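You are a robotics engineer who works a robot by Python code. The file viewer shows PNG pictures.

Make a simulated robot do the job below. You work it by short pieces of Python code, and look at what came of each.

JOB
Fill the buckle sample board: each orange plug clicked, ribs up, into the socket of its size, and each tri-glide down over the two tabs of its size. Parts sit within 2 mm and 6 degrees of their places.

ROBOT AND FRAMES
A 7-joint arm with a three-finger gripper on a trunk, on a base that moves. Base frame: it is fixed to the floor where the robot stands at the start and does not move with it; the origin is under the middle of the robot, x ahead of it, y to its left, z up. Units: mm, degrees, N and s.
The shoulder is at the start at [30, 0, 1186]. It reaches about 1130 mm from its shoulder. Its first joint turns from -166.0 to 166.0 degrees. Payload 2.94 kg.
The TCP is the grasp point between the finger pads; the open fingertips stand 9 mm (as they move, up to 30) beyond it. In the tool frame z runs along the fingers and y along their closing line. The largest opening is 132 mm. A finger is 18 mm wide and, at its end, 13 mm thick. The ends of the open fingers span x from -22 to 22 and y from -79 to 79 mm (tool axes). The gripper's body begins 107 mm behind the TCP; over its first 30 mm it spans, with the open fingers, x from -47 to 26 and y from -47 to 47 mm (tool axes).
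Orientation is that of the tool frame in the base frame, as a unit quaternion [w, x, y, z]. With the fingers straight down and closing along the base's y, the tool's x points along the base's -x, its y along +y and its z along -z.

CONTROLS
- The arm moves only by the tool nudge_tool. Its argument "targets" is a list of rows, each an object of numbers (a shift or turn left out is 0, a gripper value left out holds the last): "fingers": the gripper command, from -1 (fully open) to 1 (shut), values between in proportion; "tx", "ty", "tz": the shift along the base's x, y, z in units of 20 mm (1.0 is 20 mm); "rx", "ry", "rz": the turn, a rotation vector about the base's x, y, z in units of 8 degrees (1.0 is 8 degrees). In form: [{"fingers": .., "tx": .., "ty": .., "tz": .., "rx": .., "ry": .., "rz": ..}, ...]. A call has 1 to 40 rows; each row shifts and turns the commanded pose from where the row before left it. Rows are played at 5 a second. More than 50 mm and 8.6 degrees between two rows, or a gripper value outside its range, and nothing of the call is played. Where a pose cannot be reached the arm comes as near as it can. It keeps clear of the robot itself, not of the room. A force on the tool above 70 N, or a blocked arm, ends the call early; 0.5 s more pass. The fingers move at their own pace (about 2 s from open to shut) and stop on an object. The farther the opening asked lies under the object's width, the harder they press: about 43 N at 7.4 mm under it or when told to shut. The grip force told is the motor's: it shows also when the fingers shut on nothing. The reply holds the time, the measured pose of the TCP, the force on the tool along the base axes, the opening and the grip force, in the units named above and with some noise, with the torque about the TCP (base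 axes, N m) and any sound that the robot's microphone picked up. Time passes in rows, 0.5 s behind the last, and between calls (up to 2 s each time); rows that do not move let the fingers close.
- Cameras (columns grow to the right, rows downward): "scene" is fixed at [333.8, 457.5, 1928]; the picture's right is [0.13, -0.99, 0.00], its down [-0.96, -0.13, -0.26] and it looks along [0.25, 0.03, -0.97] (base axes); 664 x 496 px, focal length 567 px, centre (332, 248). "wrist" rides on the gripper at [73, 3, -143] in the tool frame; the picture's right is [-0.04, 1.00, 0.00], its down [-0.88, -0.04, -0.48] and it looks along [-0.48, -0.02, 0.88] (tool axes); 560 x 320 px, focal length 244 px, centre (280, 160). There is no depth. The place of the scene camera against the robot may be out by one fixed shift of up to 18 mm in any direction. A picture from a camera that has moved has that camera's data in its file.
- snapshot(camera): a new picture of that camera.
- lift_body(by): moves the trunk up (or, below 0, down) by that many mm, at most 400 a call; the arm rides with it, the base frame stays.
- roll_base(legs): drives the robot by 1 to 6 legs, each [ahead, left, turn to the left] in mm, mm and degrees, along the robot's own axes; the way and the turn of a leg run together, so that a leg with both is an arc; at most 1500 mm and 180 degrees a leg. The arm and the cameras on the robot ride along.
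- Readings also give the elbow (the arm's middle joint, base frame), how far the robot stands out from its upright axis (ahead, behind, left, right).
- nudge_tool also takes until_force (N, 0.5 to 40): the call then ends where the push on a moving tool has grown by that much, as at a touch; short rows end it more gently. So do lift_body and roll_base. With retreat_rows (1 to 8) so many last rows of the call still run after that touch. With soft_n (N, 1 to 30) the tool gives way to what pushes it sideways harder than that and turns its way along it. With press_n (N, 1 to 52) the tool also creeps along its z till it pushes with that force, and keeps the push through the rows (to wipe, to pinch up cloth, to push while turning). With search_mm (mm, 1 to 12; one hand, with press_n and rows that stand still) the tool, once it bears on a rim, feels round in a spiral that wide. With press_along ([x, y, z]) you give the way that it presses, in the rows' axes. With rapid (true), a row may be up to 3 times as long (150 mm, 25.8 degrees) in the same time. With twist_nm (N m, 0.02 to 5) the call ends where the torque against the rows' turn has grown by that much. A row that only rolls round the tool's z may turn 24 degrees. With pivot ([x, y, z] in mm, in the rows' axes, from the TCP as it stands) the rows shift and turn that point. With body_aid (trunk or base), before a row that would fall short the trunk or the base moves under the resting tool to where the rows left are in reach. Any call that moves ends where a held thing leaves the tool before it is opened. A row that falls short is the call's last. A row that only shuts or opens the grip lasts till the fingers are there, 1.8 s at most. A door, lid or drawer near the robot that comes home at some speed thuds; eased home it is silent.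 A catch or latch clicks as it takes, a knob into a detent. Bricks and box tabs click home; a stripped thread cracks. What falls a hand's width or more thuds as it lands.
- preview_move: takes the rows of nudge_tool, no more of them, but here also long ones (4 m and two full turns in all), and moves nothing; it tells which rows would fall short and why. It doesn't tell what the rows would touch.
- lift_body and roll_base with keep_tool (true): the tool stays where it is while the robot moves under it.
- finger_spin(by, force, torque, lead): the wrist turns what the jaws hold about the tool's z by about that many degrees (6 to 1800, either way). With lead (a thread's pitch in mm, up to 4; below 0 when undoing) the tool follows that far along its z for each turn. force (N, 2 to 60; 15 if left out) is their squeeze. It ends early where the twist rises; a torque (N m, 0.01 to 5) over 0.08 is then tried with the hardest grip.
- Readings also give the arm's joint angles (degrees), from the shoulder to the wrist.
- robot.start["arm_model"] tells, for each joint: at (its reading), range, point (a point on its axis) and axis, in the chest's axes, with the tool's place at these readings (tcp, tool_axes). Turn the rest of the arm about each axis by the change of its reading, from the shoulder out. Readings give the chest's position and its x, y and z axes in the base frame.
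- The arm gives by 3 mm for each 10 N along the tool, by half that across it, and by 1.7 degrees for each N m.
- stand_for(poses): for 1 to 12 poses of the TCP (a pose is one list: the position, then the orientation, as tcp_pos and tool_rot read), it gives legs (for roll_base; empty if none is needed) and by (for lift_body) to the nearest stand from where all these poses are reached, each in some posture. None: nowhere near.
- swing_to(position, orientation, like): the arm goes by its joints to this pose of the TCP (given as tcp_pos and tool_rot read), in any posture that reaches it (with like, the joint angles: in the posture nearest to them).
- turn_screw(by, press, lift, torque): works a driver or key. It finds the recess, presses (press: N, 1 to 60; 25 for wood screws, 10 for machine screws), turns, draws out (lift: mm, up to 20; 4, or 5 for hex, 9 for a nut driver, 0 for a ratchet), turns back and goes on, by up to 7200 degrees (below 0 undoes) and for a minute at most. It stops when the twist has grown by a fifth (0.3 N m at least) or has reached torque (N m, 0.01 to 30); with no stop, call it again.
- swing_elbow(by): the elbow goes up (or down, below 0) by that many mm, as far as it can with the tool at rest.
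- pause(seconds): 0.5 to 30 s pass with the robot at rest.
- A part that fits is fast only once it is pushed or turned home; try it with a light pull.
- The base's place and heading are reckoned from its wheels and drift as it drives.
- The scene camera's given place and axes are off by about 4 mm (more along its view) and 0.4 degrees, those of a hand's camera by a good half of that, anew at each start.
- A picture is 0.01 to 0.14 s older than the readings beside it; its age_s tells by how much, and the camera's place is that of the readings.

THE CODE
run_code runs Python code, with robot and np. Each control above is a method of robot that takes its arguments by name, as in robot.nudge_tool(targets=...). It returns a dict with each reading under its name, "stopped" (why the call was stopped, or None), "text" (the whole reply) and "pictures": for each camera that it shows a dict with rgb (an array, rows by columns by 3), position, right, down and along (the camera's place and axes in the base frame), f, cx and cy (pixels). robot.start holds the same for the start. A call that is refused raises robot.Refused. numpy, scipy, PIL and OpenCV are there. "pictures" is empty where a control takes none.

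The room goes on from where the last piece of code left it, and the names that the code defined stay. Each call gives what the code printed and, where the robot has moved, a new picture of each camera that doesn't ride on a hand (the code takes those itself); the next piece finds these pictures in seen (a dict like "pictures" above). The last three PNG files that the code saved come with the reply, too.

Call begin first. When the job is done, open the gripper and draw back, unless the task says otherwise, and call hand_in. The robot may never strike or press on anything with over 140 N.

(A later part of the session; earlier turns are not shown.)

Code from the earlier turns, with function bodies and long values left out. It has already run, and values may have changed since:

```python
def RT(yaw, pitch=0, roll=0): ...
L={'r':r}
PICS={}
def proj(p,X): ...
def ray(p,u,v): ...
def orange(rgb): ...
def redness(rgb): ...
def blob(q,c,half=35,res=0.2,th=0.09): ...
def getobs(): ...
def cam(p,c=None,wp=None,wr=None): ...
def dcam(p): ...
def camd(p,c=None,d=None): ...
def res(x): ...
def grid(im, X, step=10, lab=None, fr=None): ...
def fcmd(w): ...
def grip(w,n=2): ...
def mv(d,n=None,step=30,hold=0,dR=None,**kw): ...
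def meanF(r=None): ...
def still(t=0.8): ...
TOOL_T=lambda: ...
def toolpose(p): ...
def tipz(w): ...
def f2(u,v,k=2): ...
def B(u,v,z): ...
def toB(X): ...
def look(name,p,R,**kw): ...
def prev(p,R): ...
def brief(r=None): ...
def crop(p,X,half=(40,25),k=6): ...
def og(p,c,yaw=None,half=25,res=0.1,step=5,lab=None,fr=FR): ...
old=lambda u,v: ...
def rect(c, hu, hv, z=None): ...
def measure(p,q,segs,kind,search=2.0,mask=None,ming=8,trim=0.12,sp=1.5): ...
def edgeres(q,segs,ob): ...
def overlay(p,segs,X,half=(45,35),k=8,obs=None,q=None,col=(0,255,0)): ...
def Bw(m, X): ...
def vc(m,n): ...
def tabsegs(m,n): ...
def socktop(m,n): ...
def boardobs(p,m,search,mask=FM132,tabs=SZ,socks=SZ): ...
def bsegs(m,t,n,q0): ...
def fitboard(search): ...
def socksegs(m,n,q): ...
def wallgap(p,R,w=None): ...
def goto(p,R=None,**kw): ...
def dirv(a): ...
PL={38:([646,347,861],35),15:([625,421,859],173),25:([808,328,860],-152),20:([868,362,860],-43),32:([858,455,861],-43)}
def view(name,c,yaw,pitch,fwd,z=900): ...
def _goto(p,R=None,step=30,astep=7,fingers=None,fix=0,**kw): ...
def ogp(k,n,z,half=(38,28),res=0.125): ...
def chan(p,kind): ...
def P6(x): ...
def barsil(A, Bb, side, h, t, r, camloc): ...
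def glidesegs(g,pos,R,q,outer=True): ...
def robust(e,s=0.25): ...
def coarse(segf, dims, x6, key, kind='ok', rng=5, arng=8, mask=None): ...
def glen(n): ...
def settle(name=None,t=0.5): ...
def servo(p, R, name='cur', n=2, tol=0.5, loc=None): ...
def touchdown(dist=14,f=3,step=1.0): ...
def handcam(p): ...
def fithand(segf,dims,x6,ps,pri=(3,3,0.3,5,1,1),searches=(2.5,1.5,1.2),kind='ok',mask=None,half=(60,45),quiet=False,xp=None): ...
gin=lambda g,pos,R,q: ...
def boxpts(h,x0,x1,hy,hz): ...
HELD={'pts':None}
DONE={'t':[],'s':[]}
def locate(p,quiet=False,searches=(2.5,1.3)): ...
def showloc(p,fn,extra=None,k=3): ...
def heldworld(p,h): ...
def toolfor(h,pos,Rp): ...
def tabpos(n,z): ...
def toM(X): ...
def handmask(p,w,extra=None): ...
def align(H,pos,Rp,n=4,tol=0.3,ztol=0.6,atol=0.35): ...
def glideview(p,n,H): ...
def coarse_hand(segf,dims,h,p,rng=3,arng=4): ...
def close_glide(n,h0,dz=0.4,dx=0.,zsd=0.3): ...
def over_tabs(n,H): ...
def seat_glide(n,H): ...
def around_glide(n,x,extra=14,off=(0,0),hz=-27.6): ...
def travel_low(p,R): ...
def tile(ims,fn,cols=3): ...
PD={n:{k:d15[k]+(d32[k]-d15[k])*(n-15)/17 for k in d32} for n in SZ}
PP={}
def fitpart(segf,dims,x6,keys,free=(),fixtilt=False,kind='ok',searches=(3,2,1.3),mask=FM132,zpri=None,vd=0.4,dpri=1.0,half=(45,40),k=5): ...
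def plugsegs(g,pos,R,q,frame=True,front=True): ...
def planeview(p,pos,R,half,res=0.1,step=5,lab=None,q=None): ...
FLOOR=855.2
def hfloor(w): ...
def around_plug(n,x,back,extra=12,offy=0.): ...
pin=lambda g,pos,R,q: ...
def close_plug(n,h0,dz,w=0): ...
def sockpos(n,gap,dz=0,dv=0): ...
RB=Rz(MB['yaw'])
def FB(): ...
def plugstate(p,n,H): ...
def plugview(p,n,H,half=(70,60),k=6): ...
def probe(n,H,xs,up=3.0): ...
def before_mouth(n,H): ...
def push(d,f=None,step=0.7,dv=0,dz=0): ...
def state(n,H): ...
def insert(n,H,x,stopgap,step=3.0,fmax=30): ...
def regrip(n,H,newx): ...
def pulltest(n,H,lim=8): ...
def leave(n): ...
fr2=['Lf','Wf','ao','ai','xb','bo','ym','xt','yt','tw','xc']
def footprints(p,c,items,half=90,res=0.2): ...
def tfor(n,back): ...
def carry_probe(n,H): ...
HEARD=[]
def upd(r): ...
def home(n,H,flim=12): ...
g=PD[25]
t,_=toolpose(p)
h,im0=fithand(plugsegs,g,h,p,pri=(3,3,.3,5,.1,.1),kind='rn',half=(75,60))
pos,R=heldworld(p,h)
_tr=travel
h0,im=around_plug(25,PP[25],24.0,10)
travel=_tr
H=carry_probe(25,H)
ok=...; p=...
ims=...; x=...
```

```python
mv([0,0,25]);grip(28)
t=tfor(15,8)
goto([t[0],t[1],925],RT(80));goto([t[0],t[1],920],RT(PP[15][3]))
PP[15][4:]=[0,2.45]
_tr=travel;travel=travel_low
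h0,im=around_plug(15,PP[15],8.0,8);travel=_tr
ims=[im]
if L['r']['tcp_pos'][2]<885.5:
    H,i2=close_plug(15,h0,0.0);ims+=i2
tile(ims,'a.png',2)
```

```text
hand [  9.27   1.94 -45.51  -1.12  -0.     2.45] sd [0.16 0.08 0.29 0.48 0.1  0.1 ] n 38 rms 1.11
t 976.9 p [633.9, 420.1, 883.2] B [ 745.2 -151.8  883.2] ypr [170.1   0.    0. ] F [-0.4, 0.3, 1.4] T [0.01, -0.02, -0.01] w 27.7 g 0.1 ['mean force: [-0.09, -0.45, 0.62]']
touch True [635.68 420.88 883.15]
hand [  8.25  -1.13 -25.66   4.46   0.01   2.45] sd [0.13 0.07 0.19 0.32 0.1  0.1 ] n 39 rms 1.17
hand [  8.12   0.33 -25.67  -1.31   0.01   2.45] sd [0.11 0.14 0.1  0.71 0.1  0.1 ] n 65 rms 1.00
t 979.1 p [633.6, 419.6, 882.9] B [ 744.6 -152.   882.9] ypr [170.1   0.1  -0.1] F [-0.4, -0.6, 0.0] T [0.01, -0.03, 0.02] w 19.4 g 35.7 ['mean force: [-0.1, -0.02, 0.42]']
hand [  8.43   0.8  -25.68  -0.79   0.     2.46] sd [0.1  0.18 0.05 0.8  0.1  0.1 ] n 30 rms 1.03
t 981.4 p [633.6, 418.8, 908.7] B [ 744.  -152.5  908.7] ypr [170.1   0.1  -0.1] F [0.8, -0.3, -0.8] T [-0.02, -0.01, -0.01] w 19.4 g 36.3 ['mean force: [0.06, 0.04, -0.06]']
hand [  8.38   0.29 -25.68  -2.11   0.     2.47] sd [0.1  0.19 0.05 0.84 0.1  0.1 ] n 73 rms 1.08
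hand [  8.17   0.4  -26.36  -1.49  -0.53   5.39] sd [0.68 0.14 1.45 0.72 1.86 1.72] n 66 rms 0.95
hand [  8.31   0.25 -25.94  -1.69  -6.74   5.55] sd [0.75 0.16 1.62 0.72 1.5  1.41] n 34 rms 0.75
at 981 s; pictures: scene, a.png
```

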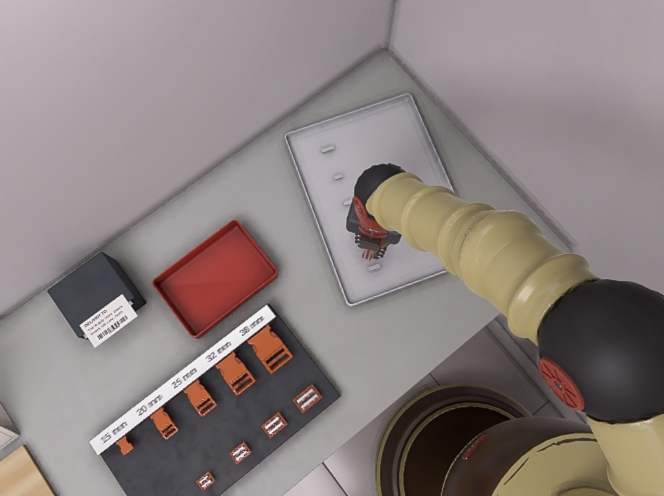

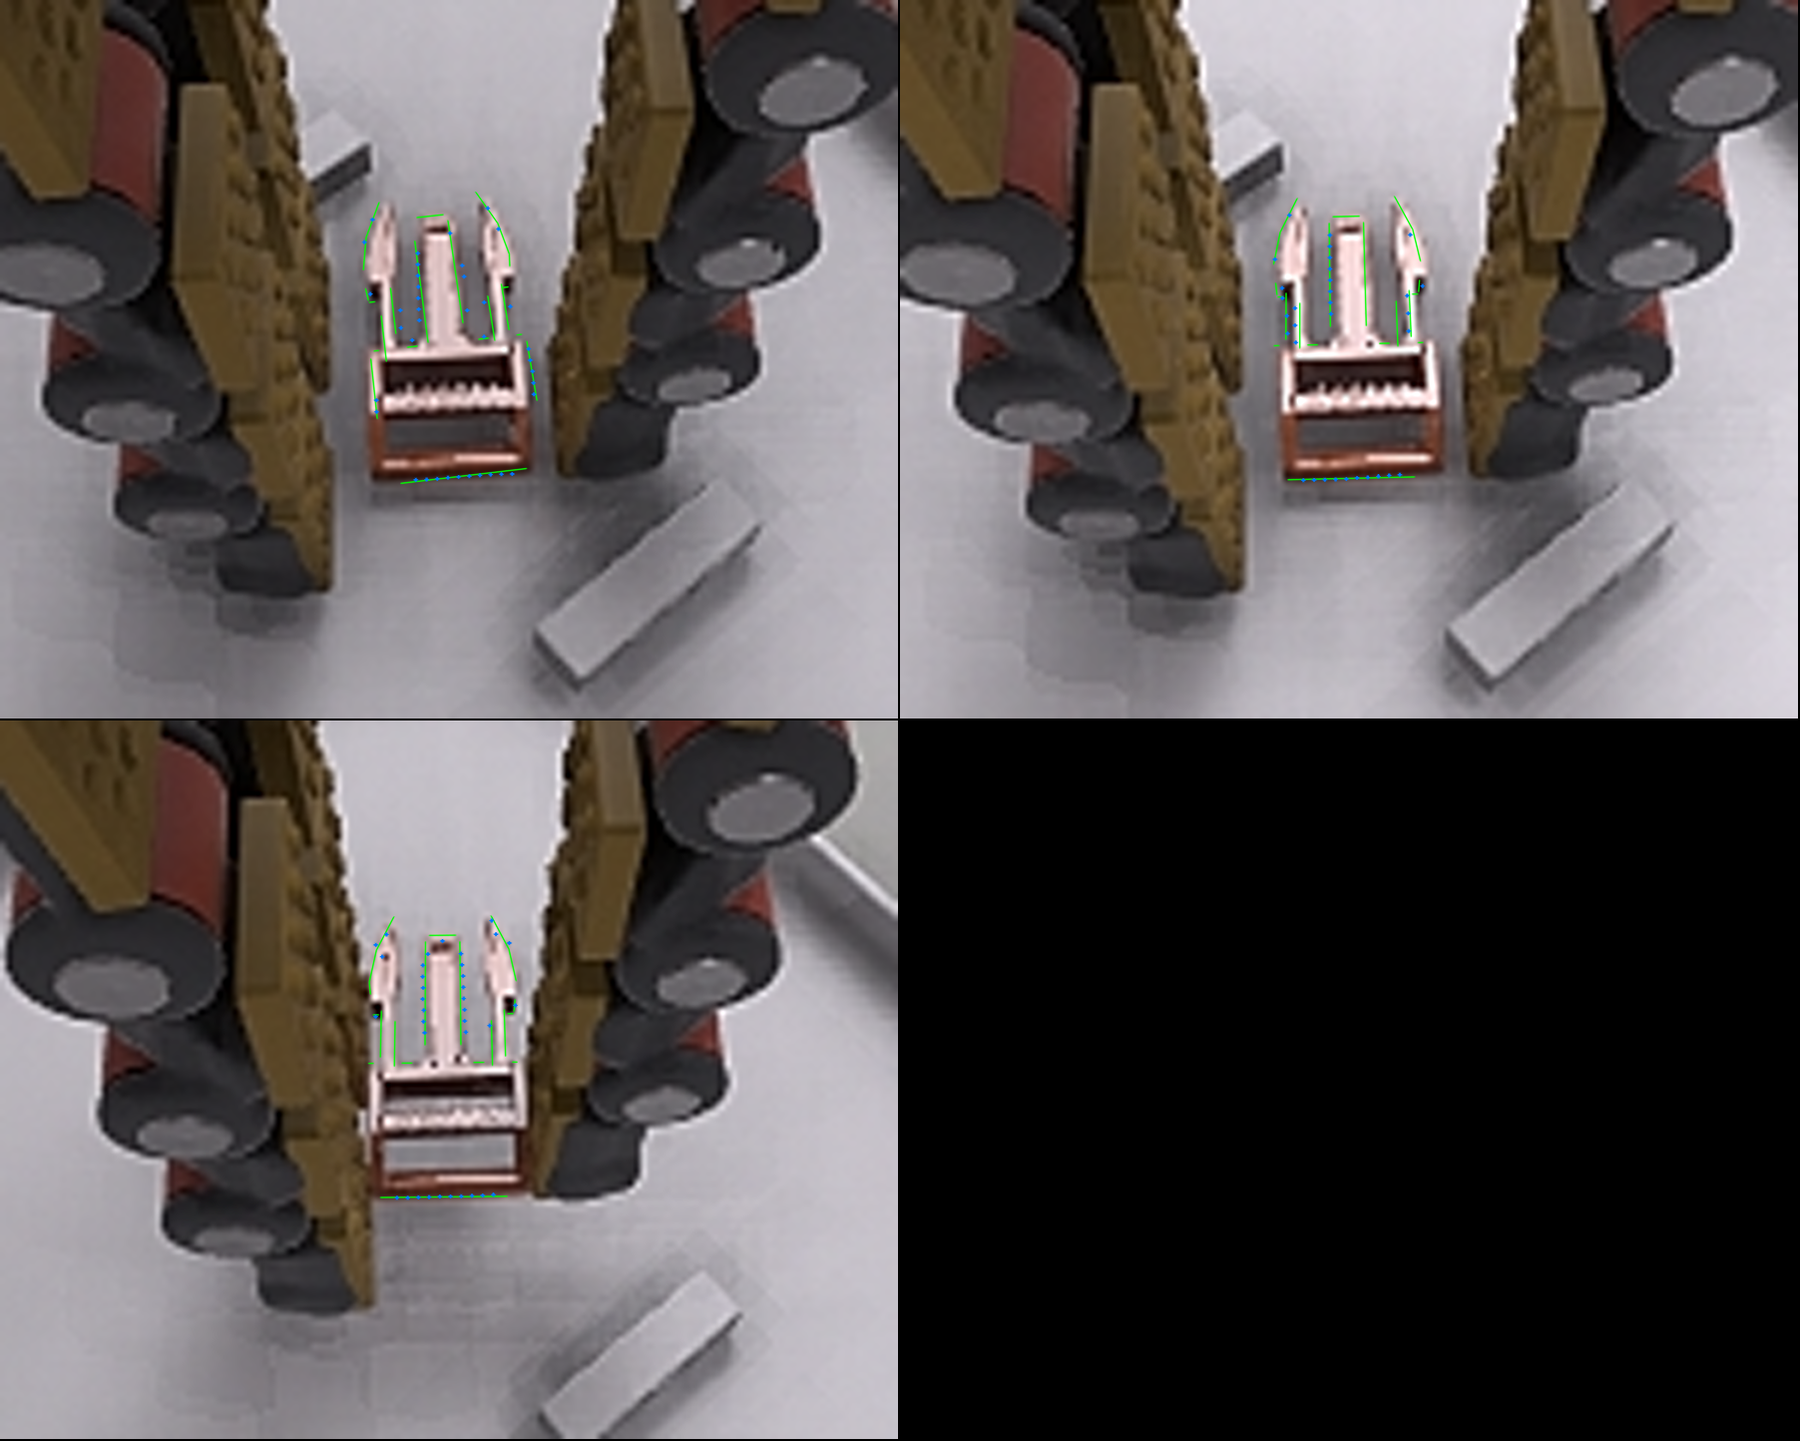

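```python
goto([700,375,915],RT(100));goto([715,365,912],RT(30));goto([715,365,892],RT(30))
print(touchdown(12,2.5,0.7));brief();mv([0,0,0.3]);grip(30);mv([0,0,18],n=4)
g=PD[15];p=settle('cur');t,_=toolpose(p)
h=coarse_hand(plugsegs,g,[8.3,0,FLOOR+g['Tf']-t[2],0,0,2.45],p)
h,im0=fithand(plugsegs,g,h,p,pri=(3,3,.3,5,.1,.1),kind='rn',half=(75,60))
pos,R=heldworld(p,h);PP[15]=np.r_[pos,np.degrees(np.arctan2(R[1,0],R[0,0])),0,2.45];print(PP[15])
_tr=travel;travel=travel_low
h0,im=around_plug(15,PP[15],19.8,9);travel=_tr
assert L['r']['tcp_pos'][2]<886
H,ims=close_plug(15,h0,0.0);tile([im0,im]+ims,'a.png',2)
```

```text
True
t 992.1 p [716.1, 364.7, 882.2] B [ 764.  -249.1  882.2] ypr [30.3  0.3  0.2] F [-1.2, 0.1, 0.6] T [0.01, -0.03, -0.02] w 19.4 g 35.8 ["stopped in row 18: the force on the tool changed by as much as was asked; the commanded pose now lies on the row's line, as far along as the tool got"]
hand [  8.26   0.11 -43.79  -0.41   0.01   2.46] sd [0.14 0.05 0.28 0.29 0.1  0.1 ] n 58 rms 0.86
[721.9399 369.7712 858.5863  29.7737   0.       2.45  ]
hand [ 18.33  -0.32 -44.49  -0.12  -0.01   2.46] sd [0.16 0.05 0.28 0.3  0.1  0.1 ] n 55 rms 0.94
t 1005.1 p [703.2, 358.4, 883.6] B [ 750.5 -244.5  883.6] ypr [29.7  0.1 -0. ] F [1.0, -0.1, -0.1] T [-0.02, 0.04, -0.01] w 28.0 g 0.1 ['mean force: [0.0, 0.05, 0.22]']
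touch True [703.98 359.76 883.3 ]
hand [ 20.75   0.27 -25.74   0.19   0.     2.46] sd [0.13 0.05 0.19 0.29 0.1  0.1 ] n 55 rms 0.88
hand [ 20.73   0.39 -25.75  -0.22   0.     2.47] sd [0.1  0.12 0.1  0.59 0.1  0.1 ] n 97 rms 1.06
t 1007.2 p [703.4, 358.7, 883.0] B [ 750.8 -244.4  883. ] ypr [29.5  0.1 -0. ] F [-0.8, -0.1, 0.8] T [0.04, -0.01, 0.03] w 19.6 g 37.1 ['mean force: [0.04, 0.16, 0.45]']
hand [ 20.72  -0.16 -25.75   0.22  -0.     2.47] sd [0.1  0.11 0.05 0.54 0.1  0.1 ] n 47 rms 0.76
t 1009.6 p [703.6, 359.2, 908.7] B [ 751.3 -244.2  908.7] ypr [29.5  0.1  0.1] F [-0.6, -0.6, 0.2] T [0.01, 0.0, 0.01] w 19.6 g 37.1 ['mean force: [-0.09, 0.28, -0.46]']
hand [ 20.81  -0.19 -25.76  -0.02  -0.01   2.48] sd [0.12 0.1  0.05 0.5  0.1  0.1 ] n 96 rms 0.88
hand [ 21.53   0.4  -27.34  -0.31  -0.04   2.14] sd [0.69 0.12 1.22 0.57 1.34 1.54] n 95 rms 0.88
hand [ 21.76  -0.2  -27.45   0.05  -0.96   2.23] sd [0.62 0.09 1.09 0.49 1.22 1.42] n 49 rms 0.82
at 1010 s; pictures: scene, a.png
```

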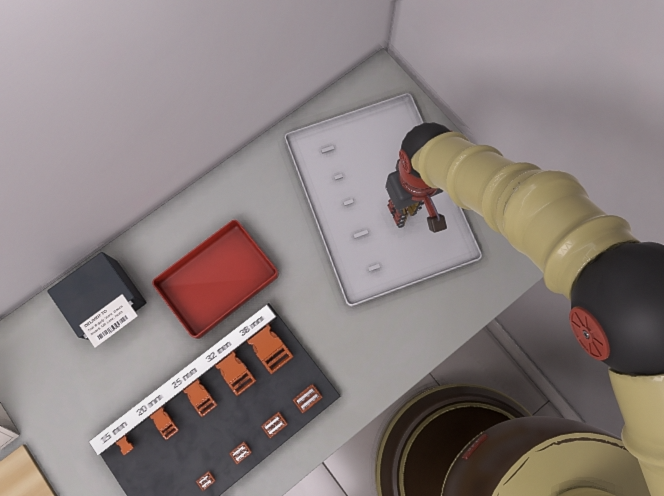

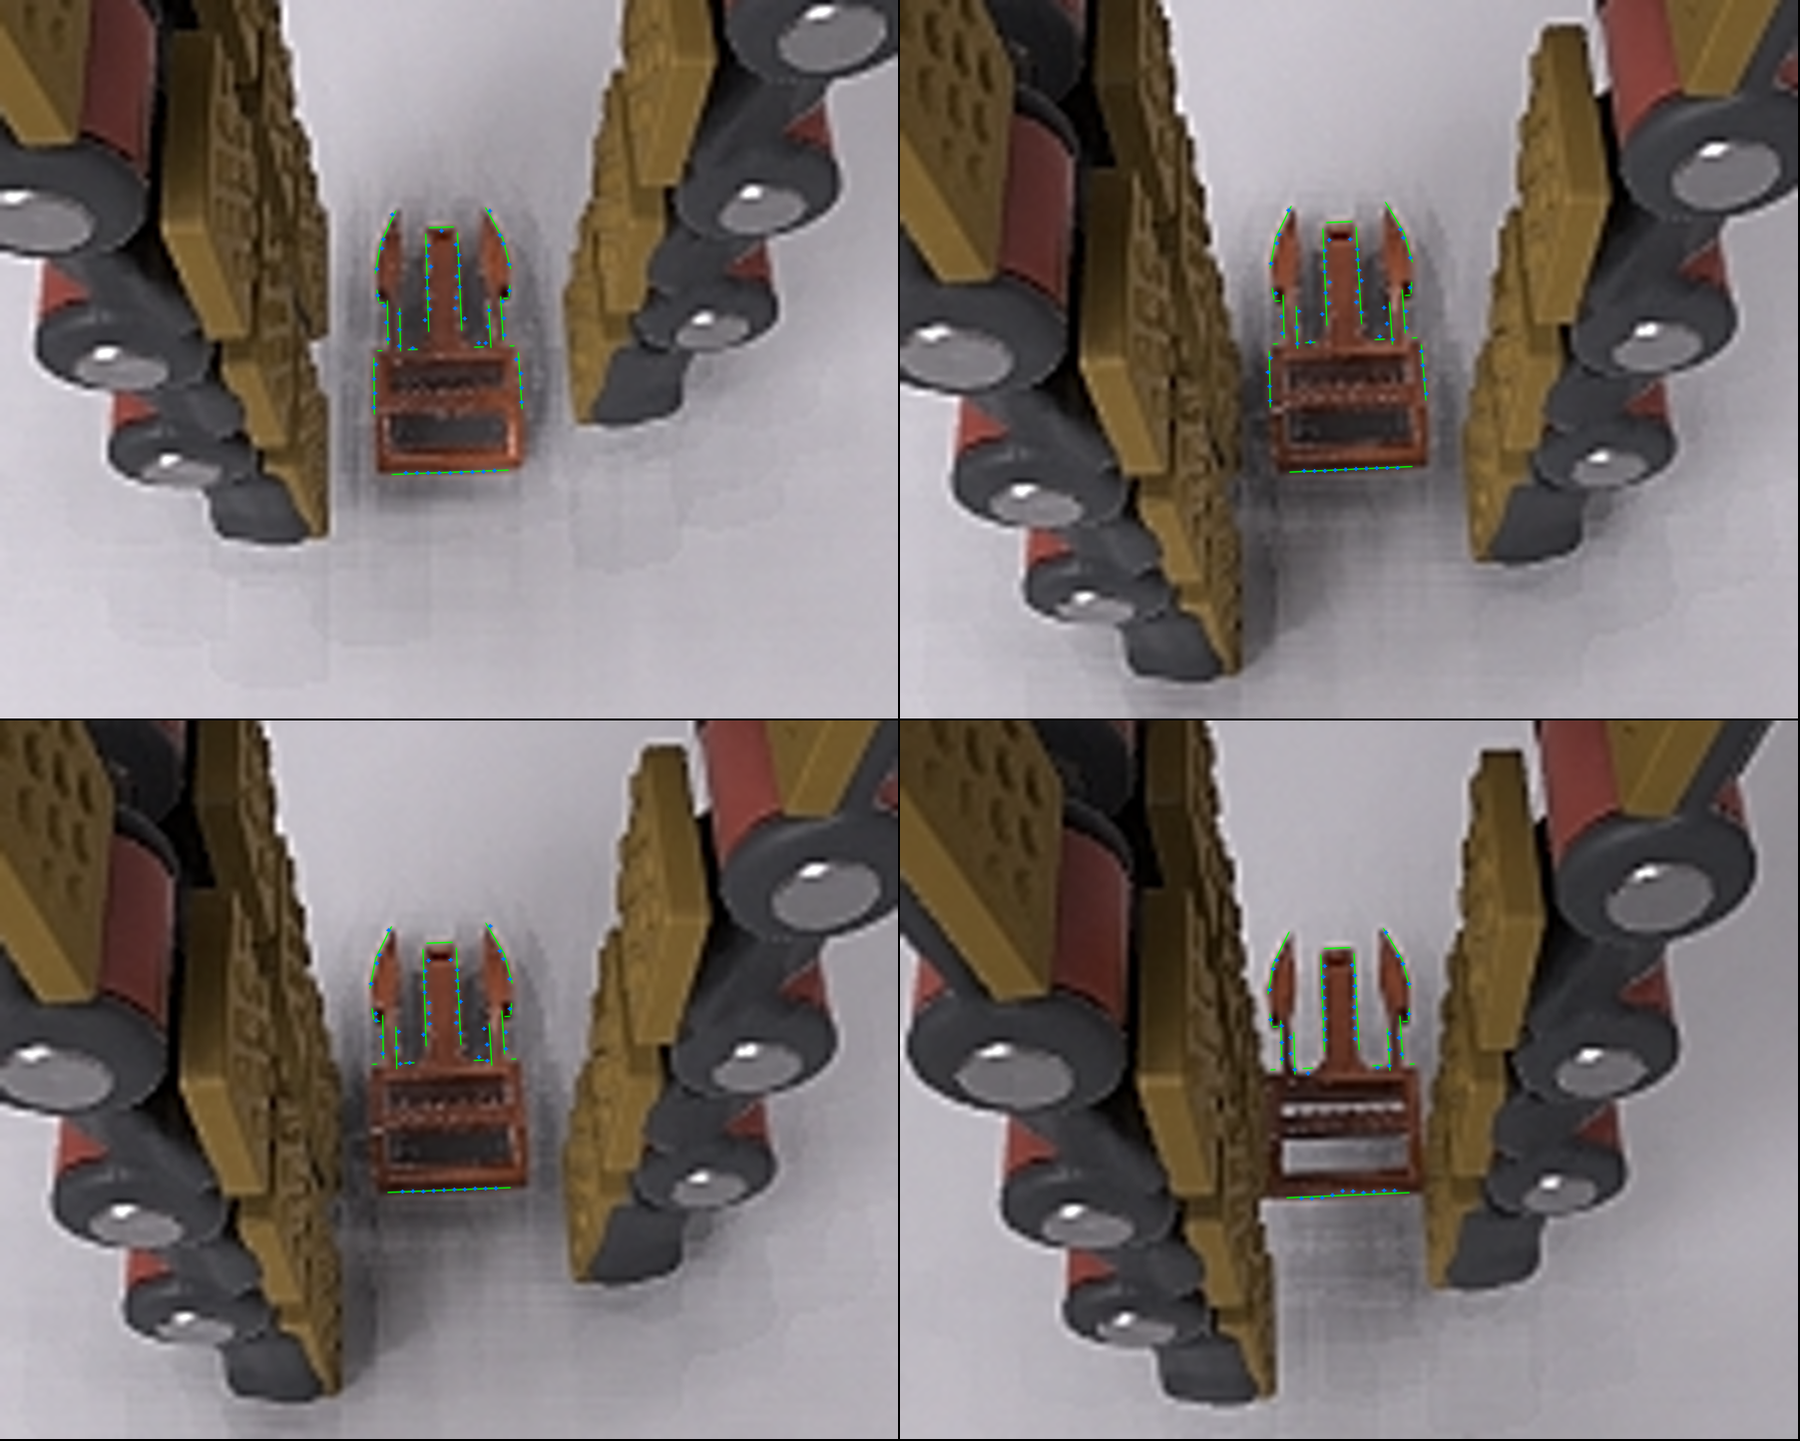

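```python
H=carry_probe(15,H)
p=before_mouth(15,H);ims=plugview(p,15,H,(45,40),9)
push(6.5,3);p,x=state(15,H)
tile(ims+plugview(p,15,H,(45,40),9),'a.png',2)
```

```text
loc [ 0.5   0.31  0.11  0.02 -0.01 -0.01] sd [0.16 0.15 0.22] n 116 rms 0.61
(array([-17.001 ,   0.1095,  21.5811]), array([ 0.0166, -0.2039, -2.9507]))
 err [ 0.34  0.96 -0.58] ang [ 0.27 -0.    0.01] d [ 0.28 -0.21  0.17] F [-0.22 -0.17 -0.16]
 err [-0.18  0.42 -0.71] ang [ 0.17 -0.05 -0.  ] d [-0.01  0.15 -0.07] F [-0.21  0.23  0.24]
probe 18.388526710634665 True F [-0.   0.1  0.7] edge in plug frame [18.06  0.92 -1.58] expected z -2.35
 err [ 0.02  1.4  -1.16] ang [ 0.01  0.15 -0.09] d [-0.23  0.14 -0.31] F [ 0.05  0.35 -0.05]
 err [-0.59 -0.8  -0.4 ] ang [ 0.08  0.14 -0.02] d [-0.22 -0.45  0.14] F [ 0.    0.   -0.36]
probe 6.866558013190399 True F [-0.1 -0.3  1.6] edge in plug frame [ 5.87 -0.67 -1.74] expected z -2.35
offsets [0.97 0.81] slope deg 0.76
hand [ 20.43  -0.18 -24.98   0.05  -0.01   1.95] sd [0.12 0.1  0.01 0.54 0.01 0.01] n 48 rms 1.01
 err [-0.72 -0.23  0.36] ang [ 0.12 -0.19 -0.12] d [-0.14 -0.33  0.7 ] F [-0.22  0.1  -0.07]
 err [-0.68 -0.2   0.31] ang [ 0.1  -0.19 -0.12] d [-0.13 -0.37  0.64] F [ 0.02 -0.16 -0.02]
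 err [ 0.56 -0.08 -0.53] ang [ 0.09 -0.08 -0.12] d [ 0.39 -0.24  0.42] F [-0.12 -0.34 -0.34]
 err [0.48 0.07 0.88] ang [ 0.1  -0.16 -0.11] d [-0.39  0.4   0.3 ] F [-0.44 -0.02 -0.17]
 err [ 0.11 -0.35 -0.04] ang [ 0.07 -0.19 -0.13] d [0.37 0.04 0.05] F [-0.05 -0.32 -0.38]
gap 19.28 dv 0.57 dz 0.16 ang [ 0.1 -0.2  0.2] F [-0.3 -0.6  0.4] T [-0.01 -0.   -0.03] w 19.6
at 1043 s; pictures: scene, a.png
```

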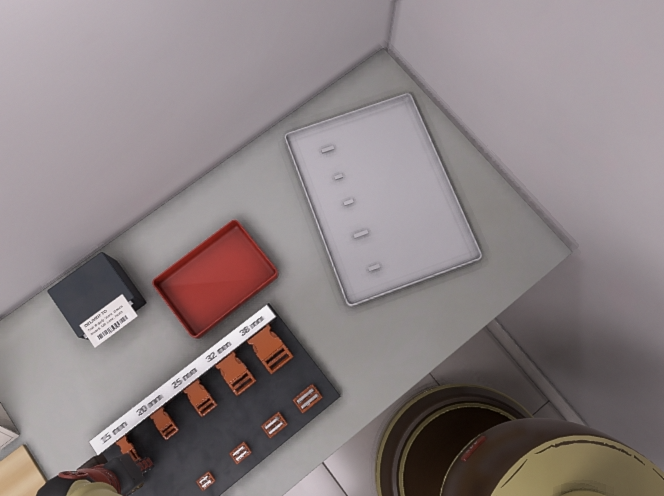

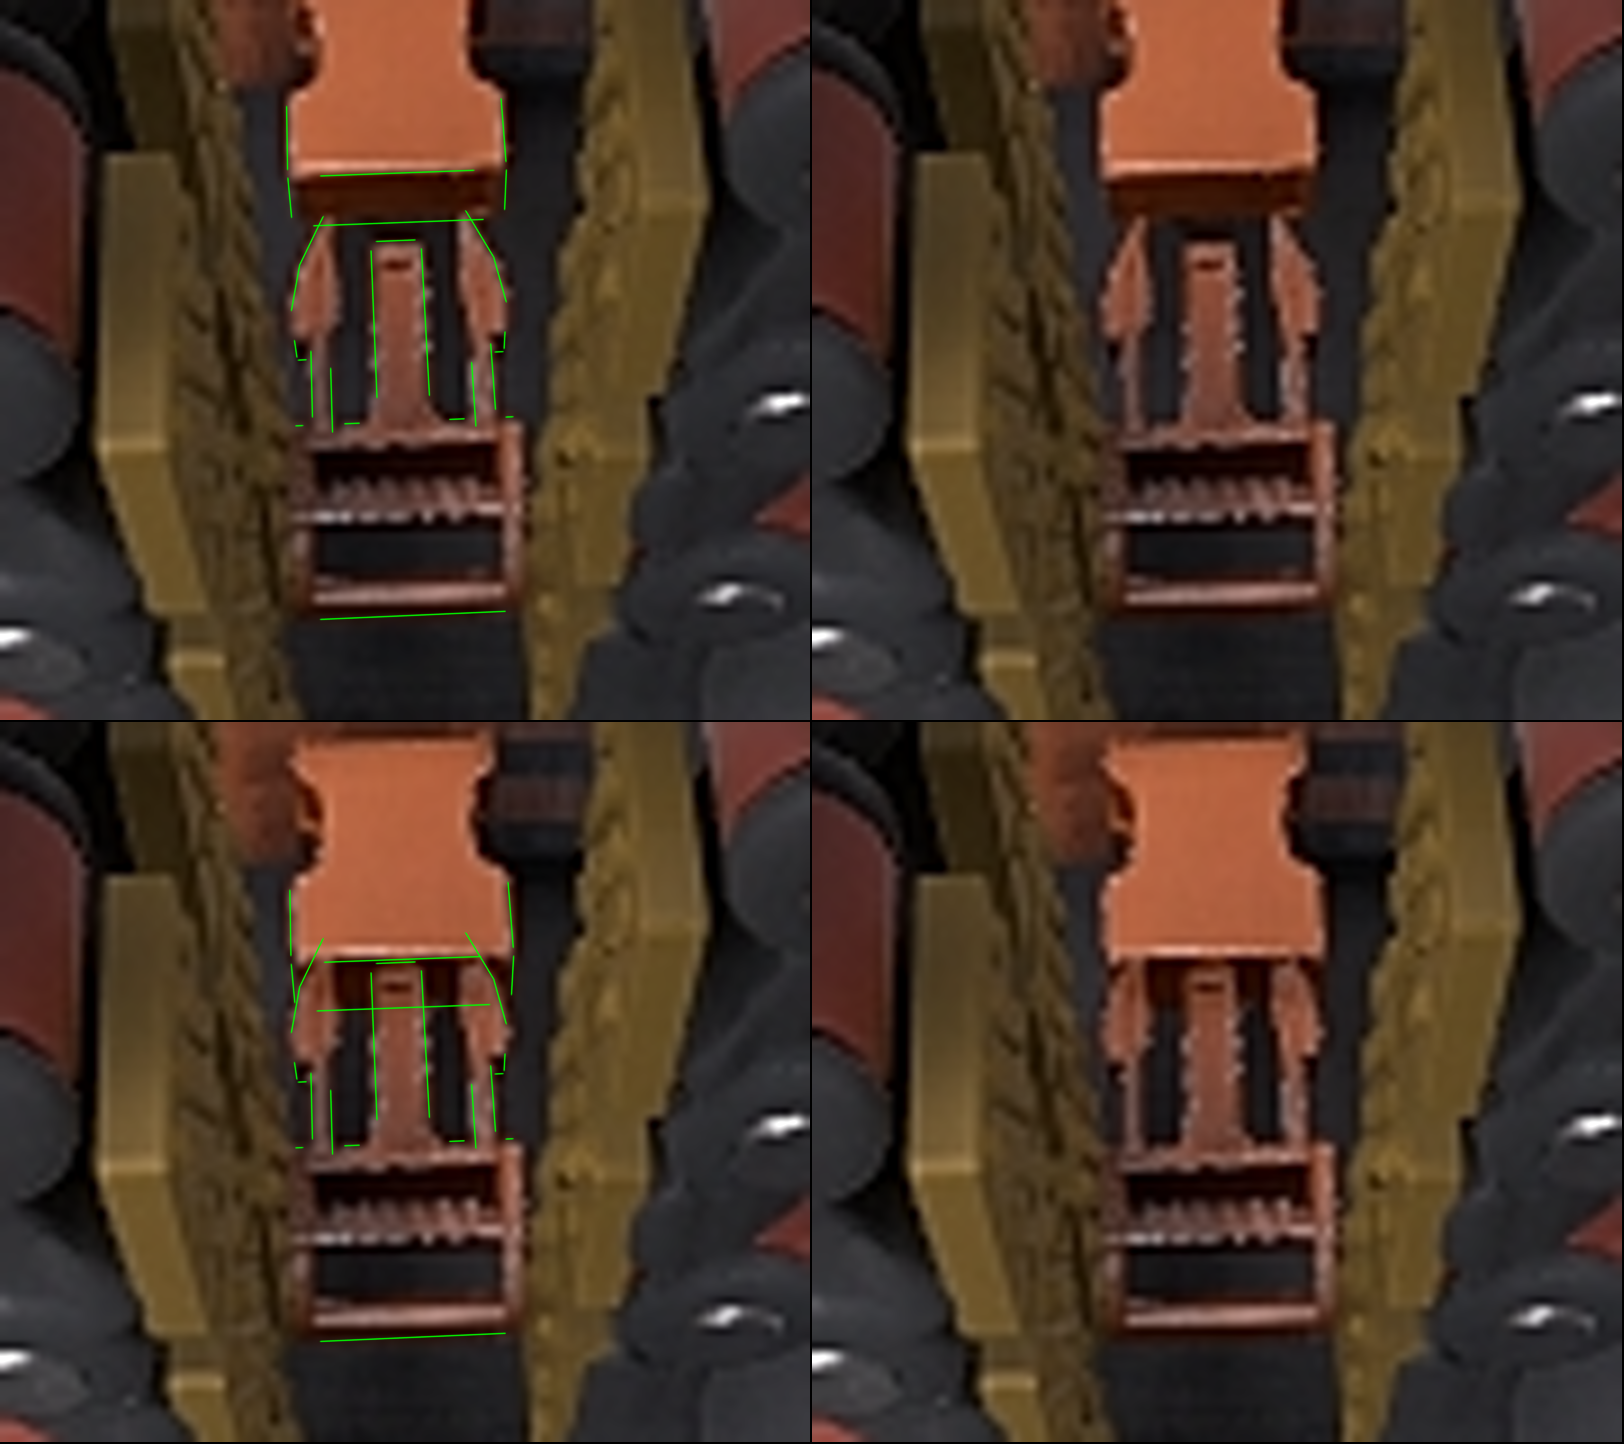

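```python
p,x=insert(15,H,x,2.8,step=2.2,fmax=10)
tile(plugview(p,15,H,(45,40),9),'a.png',2)
```

```text
gap 17.04 dv -0.04 dz 0.34 ang [ 0.1 -0.1  0.2] F [-0.4 -0.4  0. ] T [-0.02  0.02 -0.02] w 19.6 
gap 15.02 dv -0.25 dz -0.07 ang [ 0.1 -0.1  0.2] F [-1.4 -0.2  0.2] T [-0.03  0.01 -0.01] w 19.6 
gap 13.09 dv -0.31 dz 0.32 ang [ 0.1 -0.1  0.2] F [-2.2  0.1  0.4] T [0.04 0.04 0.02] w 19.6 
gap 10.14 dv -0.11 dz 0.37 ang [ 0.1 -0.1  0.2] F [-1.8 -0.6  0.2] T [-0.01 -0.   -0.02] w 19.6 
gap 8.75 dv 0.10 dz 0.50 ang [ 0.1 -0.1  0. ] F [-1.9 -0.3  2.1] T [-0.01 -0.05 -0.01] w 19.6 
gap 6.61 dv 1.11 dz -0.58 ang [ 0.1 -0.1  0.1] F [-1.4 -0.9  1.3] T [-0.01 -0.01 -0.05] w 19.6 
gap 4.37 dv 0.38 dz -0.28 ang [ 0.3 -0.1  0.2] F [-1.1  0.1  0.1] T [0.02 0.02 0.04] w 19.6 
gap 2.76 dv 0.68 dz -0.38 ang [ 0.2 -0.1  0.3] F [-1.2  0.7  0.4] T [ 0.04 -0.01  0.04] w 19.6
at 1054 s; pictures: scene, a.png
```

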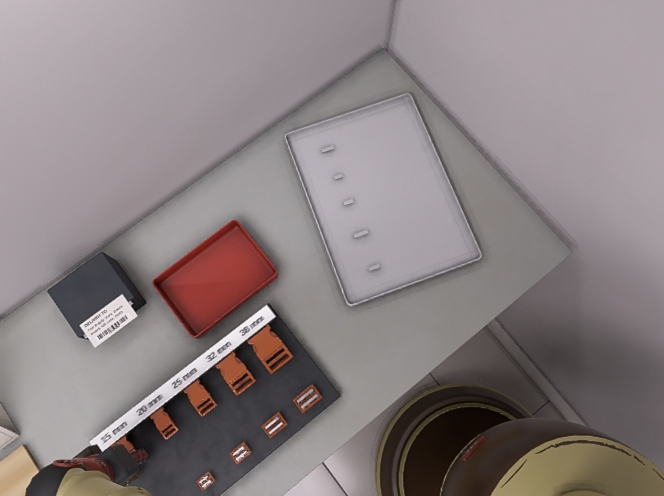

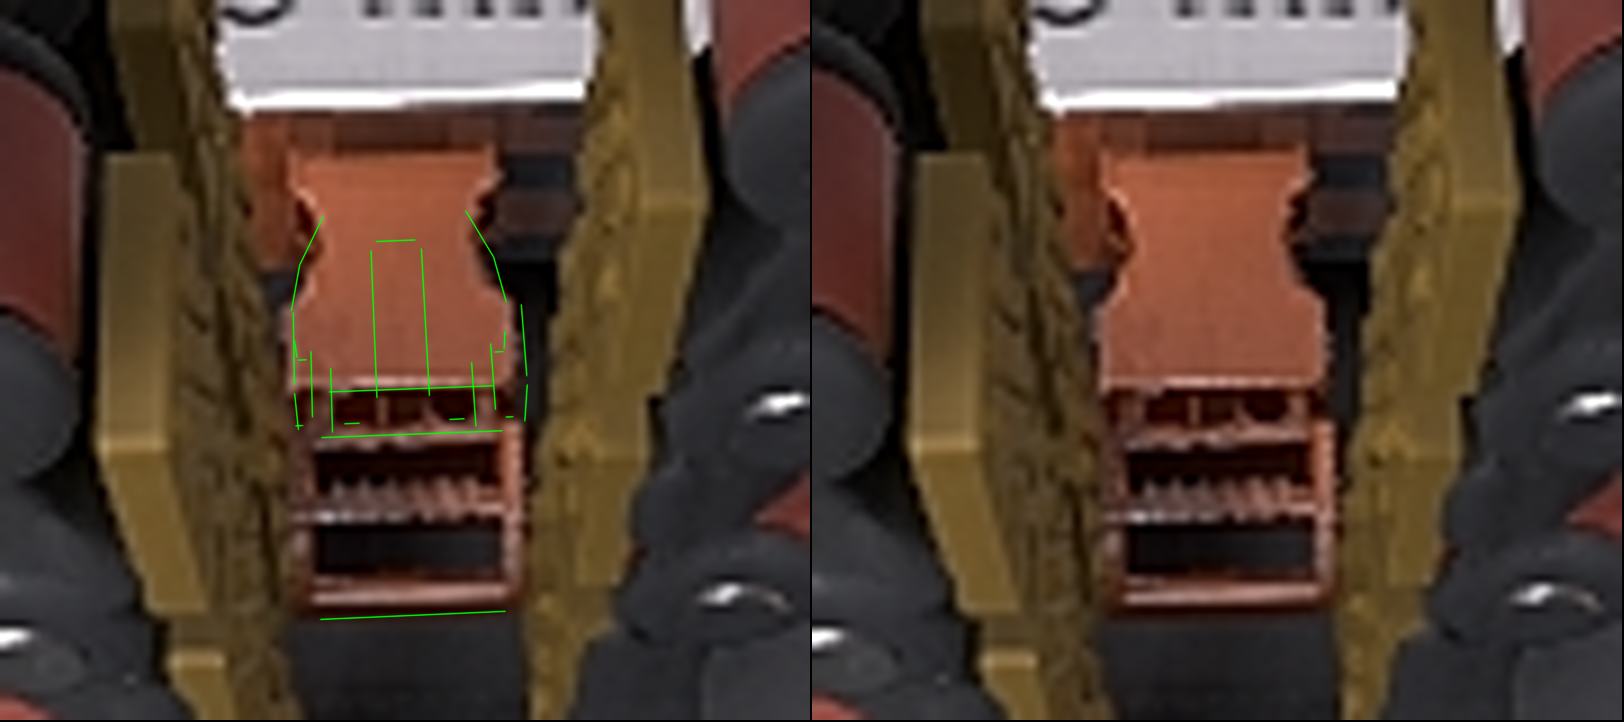

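```python
p,x,ok=home(15,H,5.5);print(ok)
tile(plugview(p,15,H,(45,40),9),'a.png',2)
```

```text
gap 2.59 dv -0.01 dz -0.71 ang [ 0.2 -0.   0.4] F [-3.3  0.9  0.8] T [0.06 0.07 0.05] w 19.6 
gap 1.83 dv 0.07 dz -0.23 ang [ 0.3 -0.1  0.5] F [-6.8  0.9  2. ] T [0.04 0.14 0.07] w 19.6 
False
at 1057 s; pictures: scene, a.png
```

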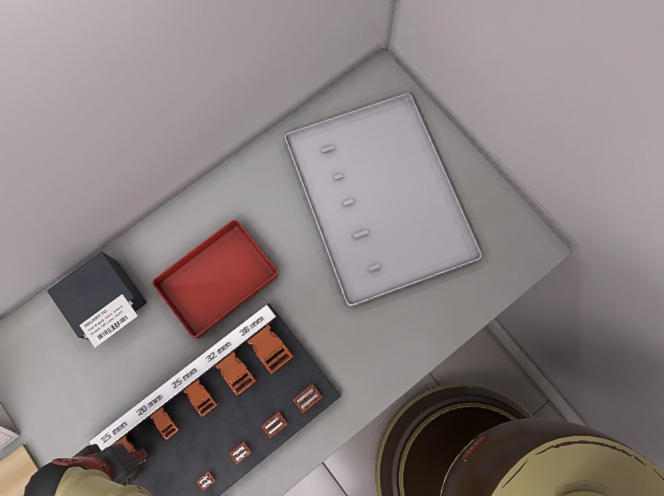

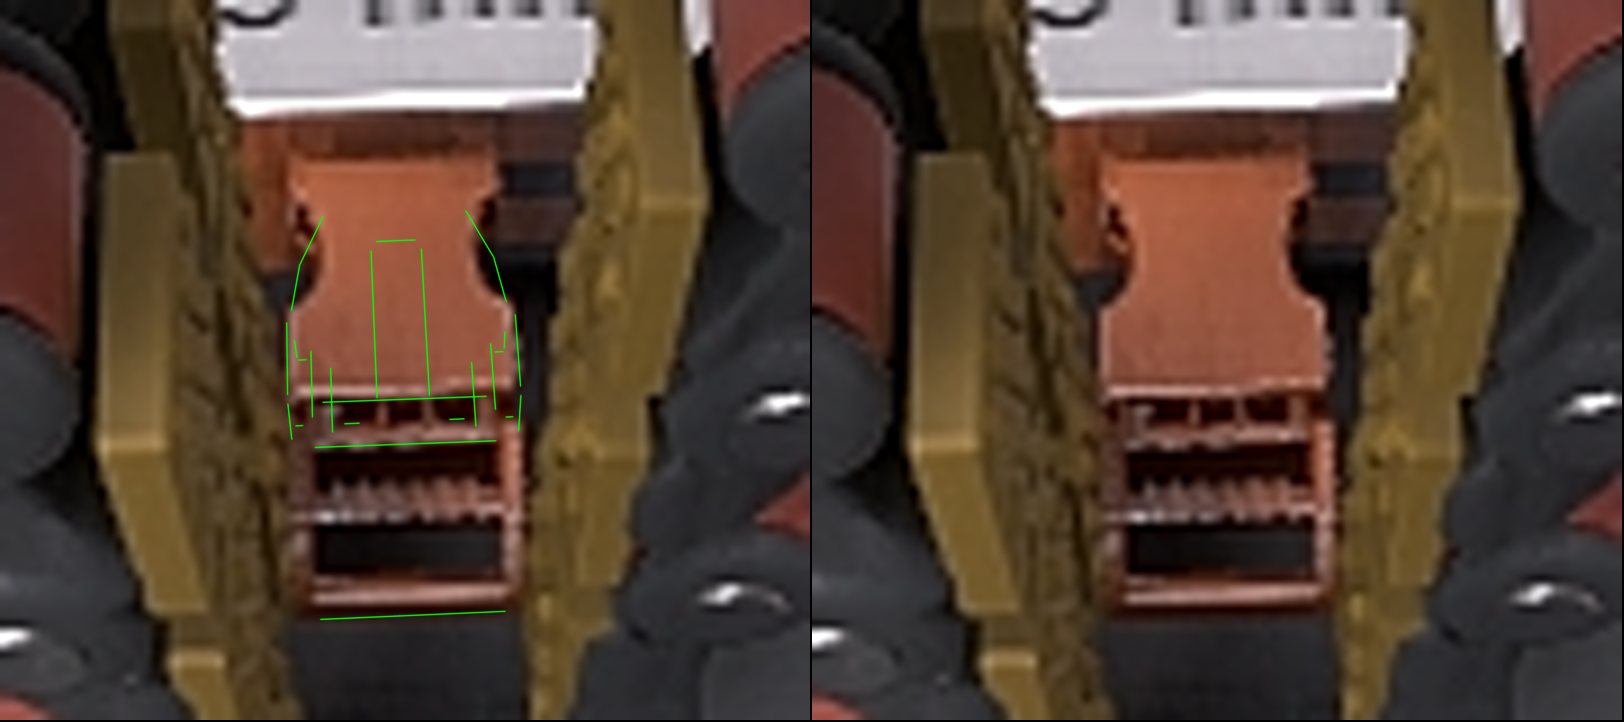

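```python
push(-1.8,None,1.0);print((still(0.6)@RB).round(1))
grip(30);HELD['pts']=None
p=settle('cur');ims=[overlay(p,[],sockpos(15,5),(50,45),8)]
mv(RB@[-23,0,0],n=5)
grip(4);mv(RB@[0,-6.5,-4.5],n=3)
p=settle('cur');locate(p);t,Rt=toolpose(p);print(((t-sockpos(15,0))@RB).round(2));brief()
ims.append(overlay(p,[],sockpos(15,15),(50,45),8));tile(ims,'a.png',2)
```

```text
[-4.6  0.9  1. ]
loc [ 0.3  -0.23  0.58  0.    0.   -0.03] sd [0.13 0.13 0.15] n 157 rms 0.55
[-45.5   -6.49  20.21]
t 1065.3 p [187.1, 767.6, 903.1] B [675.4 409.9 903.1] ypr [44.7 -0.4 -1.9] F [-0.3, 0.1, -0.5] T [0.01, 0.03, 0.02] w 3.7 g 0.0 ['mean force: [0.09, -0.03, -0.04]']
at 1065 s; pictures: scene, a.png
```

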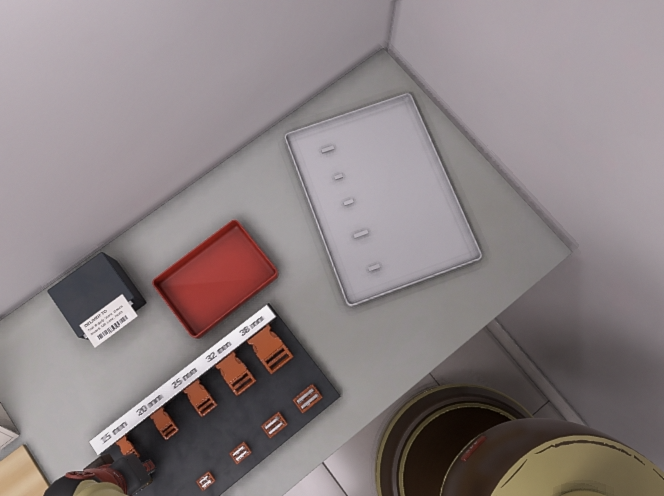

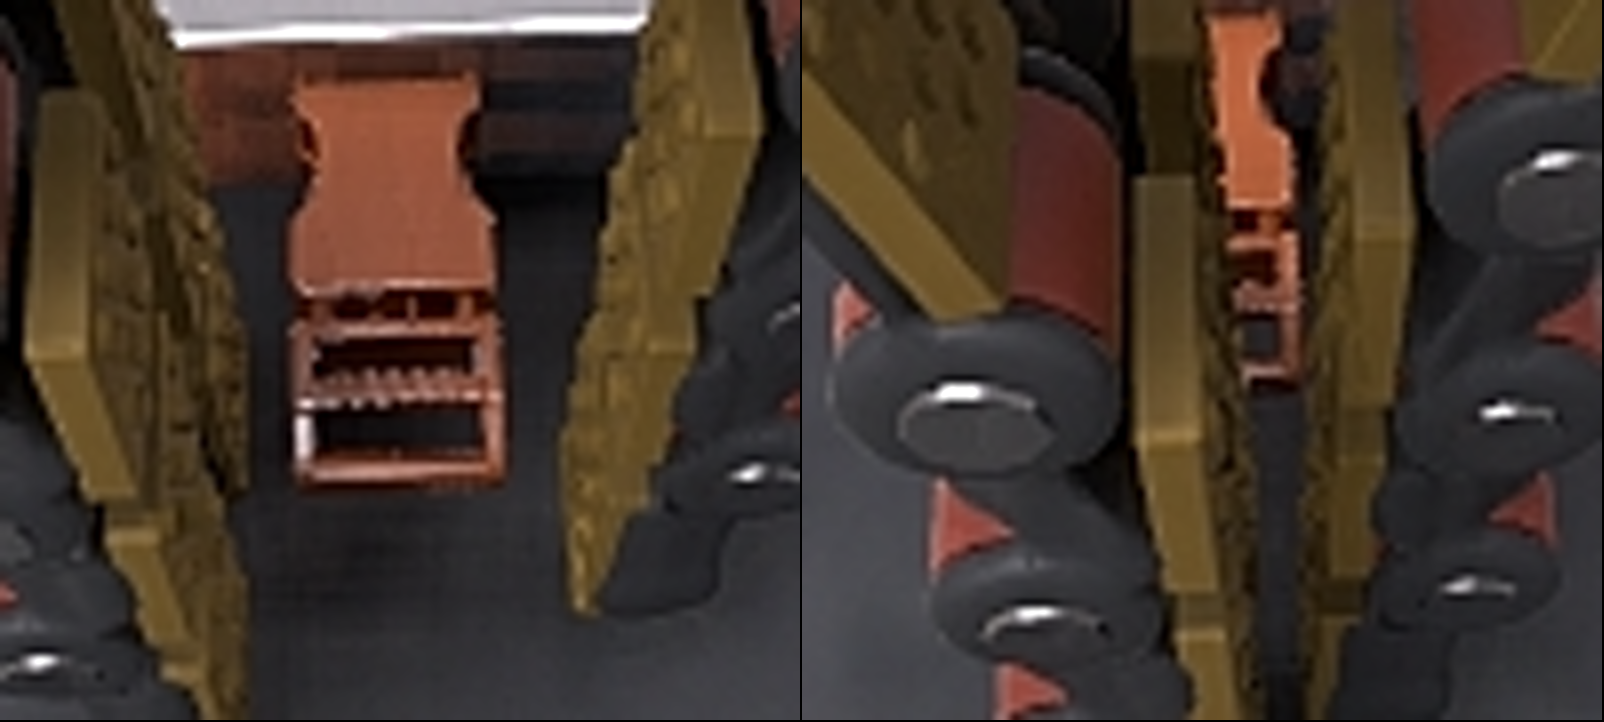

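```python
k=len(HEARD);push(3,3,0.6)
for i in range(10):
    push(1.1,None,0.4);p=settle('cur',0.6);locate(p,quiet=True);t,Rt=toolpose(p)
    print(((t-sockpos(15,0))@RB).round(2),FB().round(1))
    if (len(HEARD)>k and -FB()[0]>2.5) or -FB()[0]>7: break
push(-7,None,2);grip(32)
p=settle('cur');tile([overlay(p,[],sockpos(15,5),(50,45),8)],'a.png',1)
```

```text
[-42.24  -6.22  20.44] [ 0.1  0.  -0.3]
[-40.82  -6.14  20.07] [-0.2 -0.2  0.2]
   >> heard: snap
    ['heard: snap']
[-39.63  -5.93  20.25] [-1.2 -0.4  0.1]
[-39.56  -6.28  20.  ] [-3.8  0.6  0.3]
at 1076 s; pictures: scene, a.png
```

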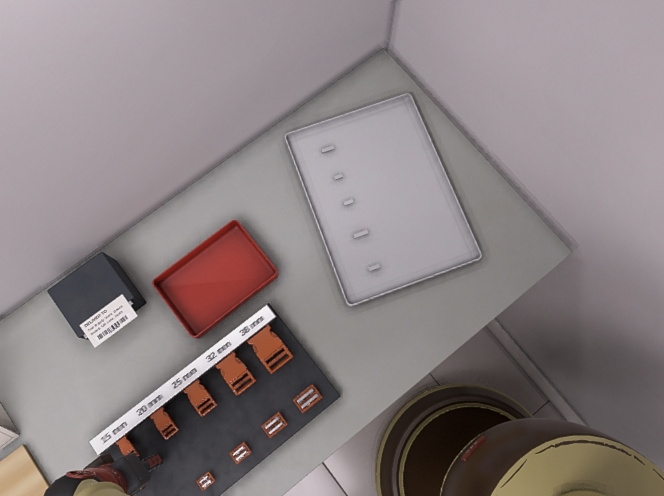

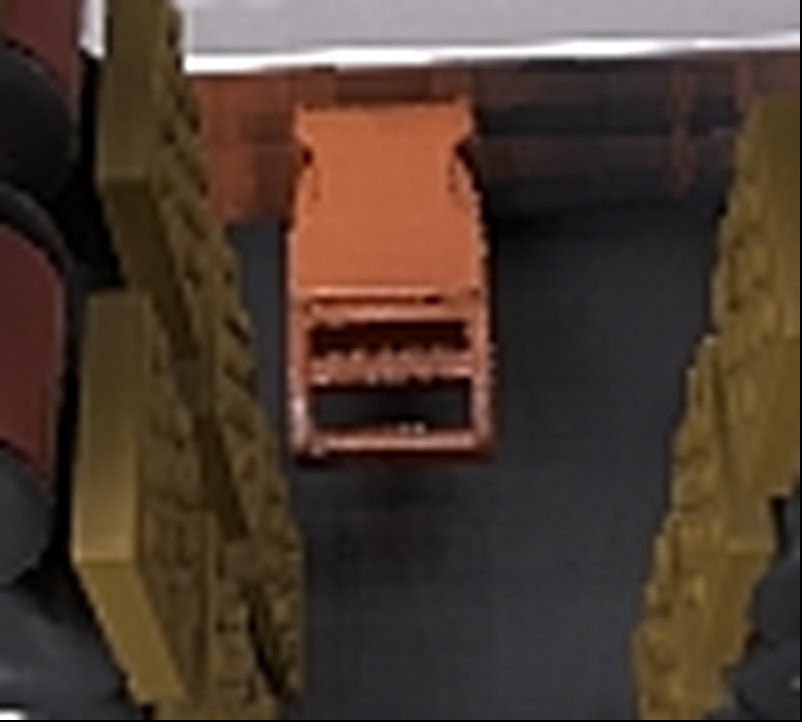

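```python
Hq=np.array([23.2,-0.1,-24.0,0,0,2.0])
t2,R2=toolfor(Hq,sockpos(15,0),RB)
p=settle('cur');locate(p,quiet=True);t,Rt=toolpose(p)
mv(((t2-t)@RB*[0,1,1])@RB.T,n=3);mv(((t2-t)@RB*[1,0,0])@RB.T,n=12,until_force=3)
HELD['pts']=boxpts(Hq,-17,24,11,4);DONE['s'].append(15)
p,x=state(15,Hq)
if abs(x[0])>0.5 or abs(x[1])>0.6: mv(RB@[-x[0],-x[1],0]);p,x=state(15,Hq)
ims=plugview(p,15,Hq,(45,40),8)[1:]
grip(16.5,3);brief();p,x=state(15,Hq)
for i in range(3):
    push(-1.0,None,0.5);p,x=state(15,Hq)
    if FB()[0]>4: break
ims+=plugview(p,15,Hq,(45,40),8)[1:]
push(FB()[0]/3,None,1);DONE['s'].remove(15)
tile(ims+leave(15),'a.png',2)
```

```text
gap 0.88 dv -0.26 dz -0.99 ang [-0.2 -0.2  0.2] F [ 0.1  0.1 -0.1] T [-0.    0.01  0.01] w 31.6 
gap -0.82 dv 1.25 dz -0.22 ang [-0.2 -0.2  0.1] F [-0.1  0.  -0.2] T [-0.01 -0.02 -0.01] w 31.6 
t 1083.6 p [197.8, 787.5, 905.3] B [697.1 416.4 905.3] ypr [44.7 -0.3 -1.7] F [-0.1, -1.2, 0.4] T [-0.02, -0.06, 0.02] w 19.8 g 16.1 ['mean force: [0.02, -0.72, 0.15]']
gap -0.05 dv -0.57 dz -1.38 ang [-0.1 -0.6  0.3] F [-1.2 -1.7  0.6] T [-0.09  0.01  0.06] w 19.8 
gap -0.28 dv 0.32 dz -0.94 ang [-0.1 -0.4  0.2] F [ 1.8 -0.9 -0.1] T [-0.02  0.01  0.07] w 19.8 
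gap 0.36 dv 0.68 dz -1.39 ang [-0.  -0.5 -0.1] F [ 4.5 -2.6  0.1] T [-0.06 -0.08  0.07] w 19.8
at 1093 s; pictures: scene, a.png
```

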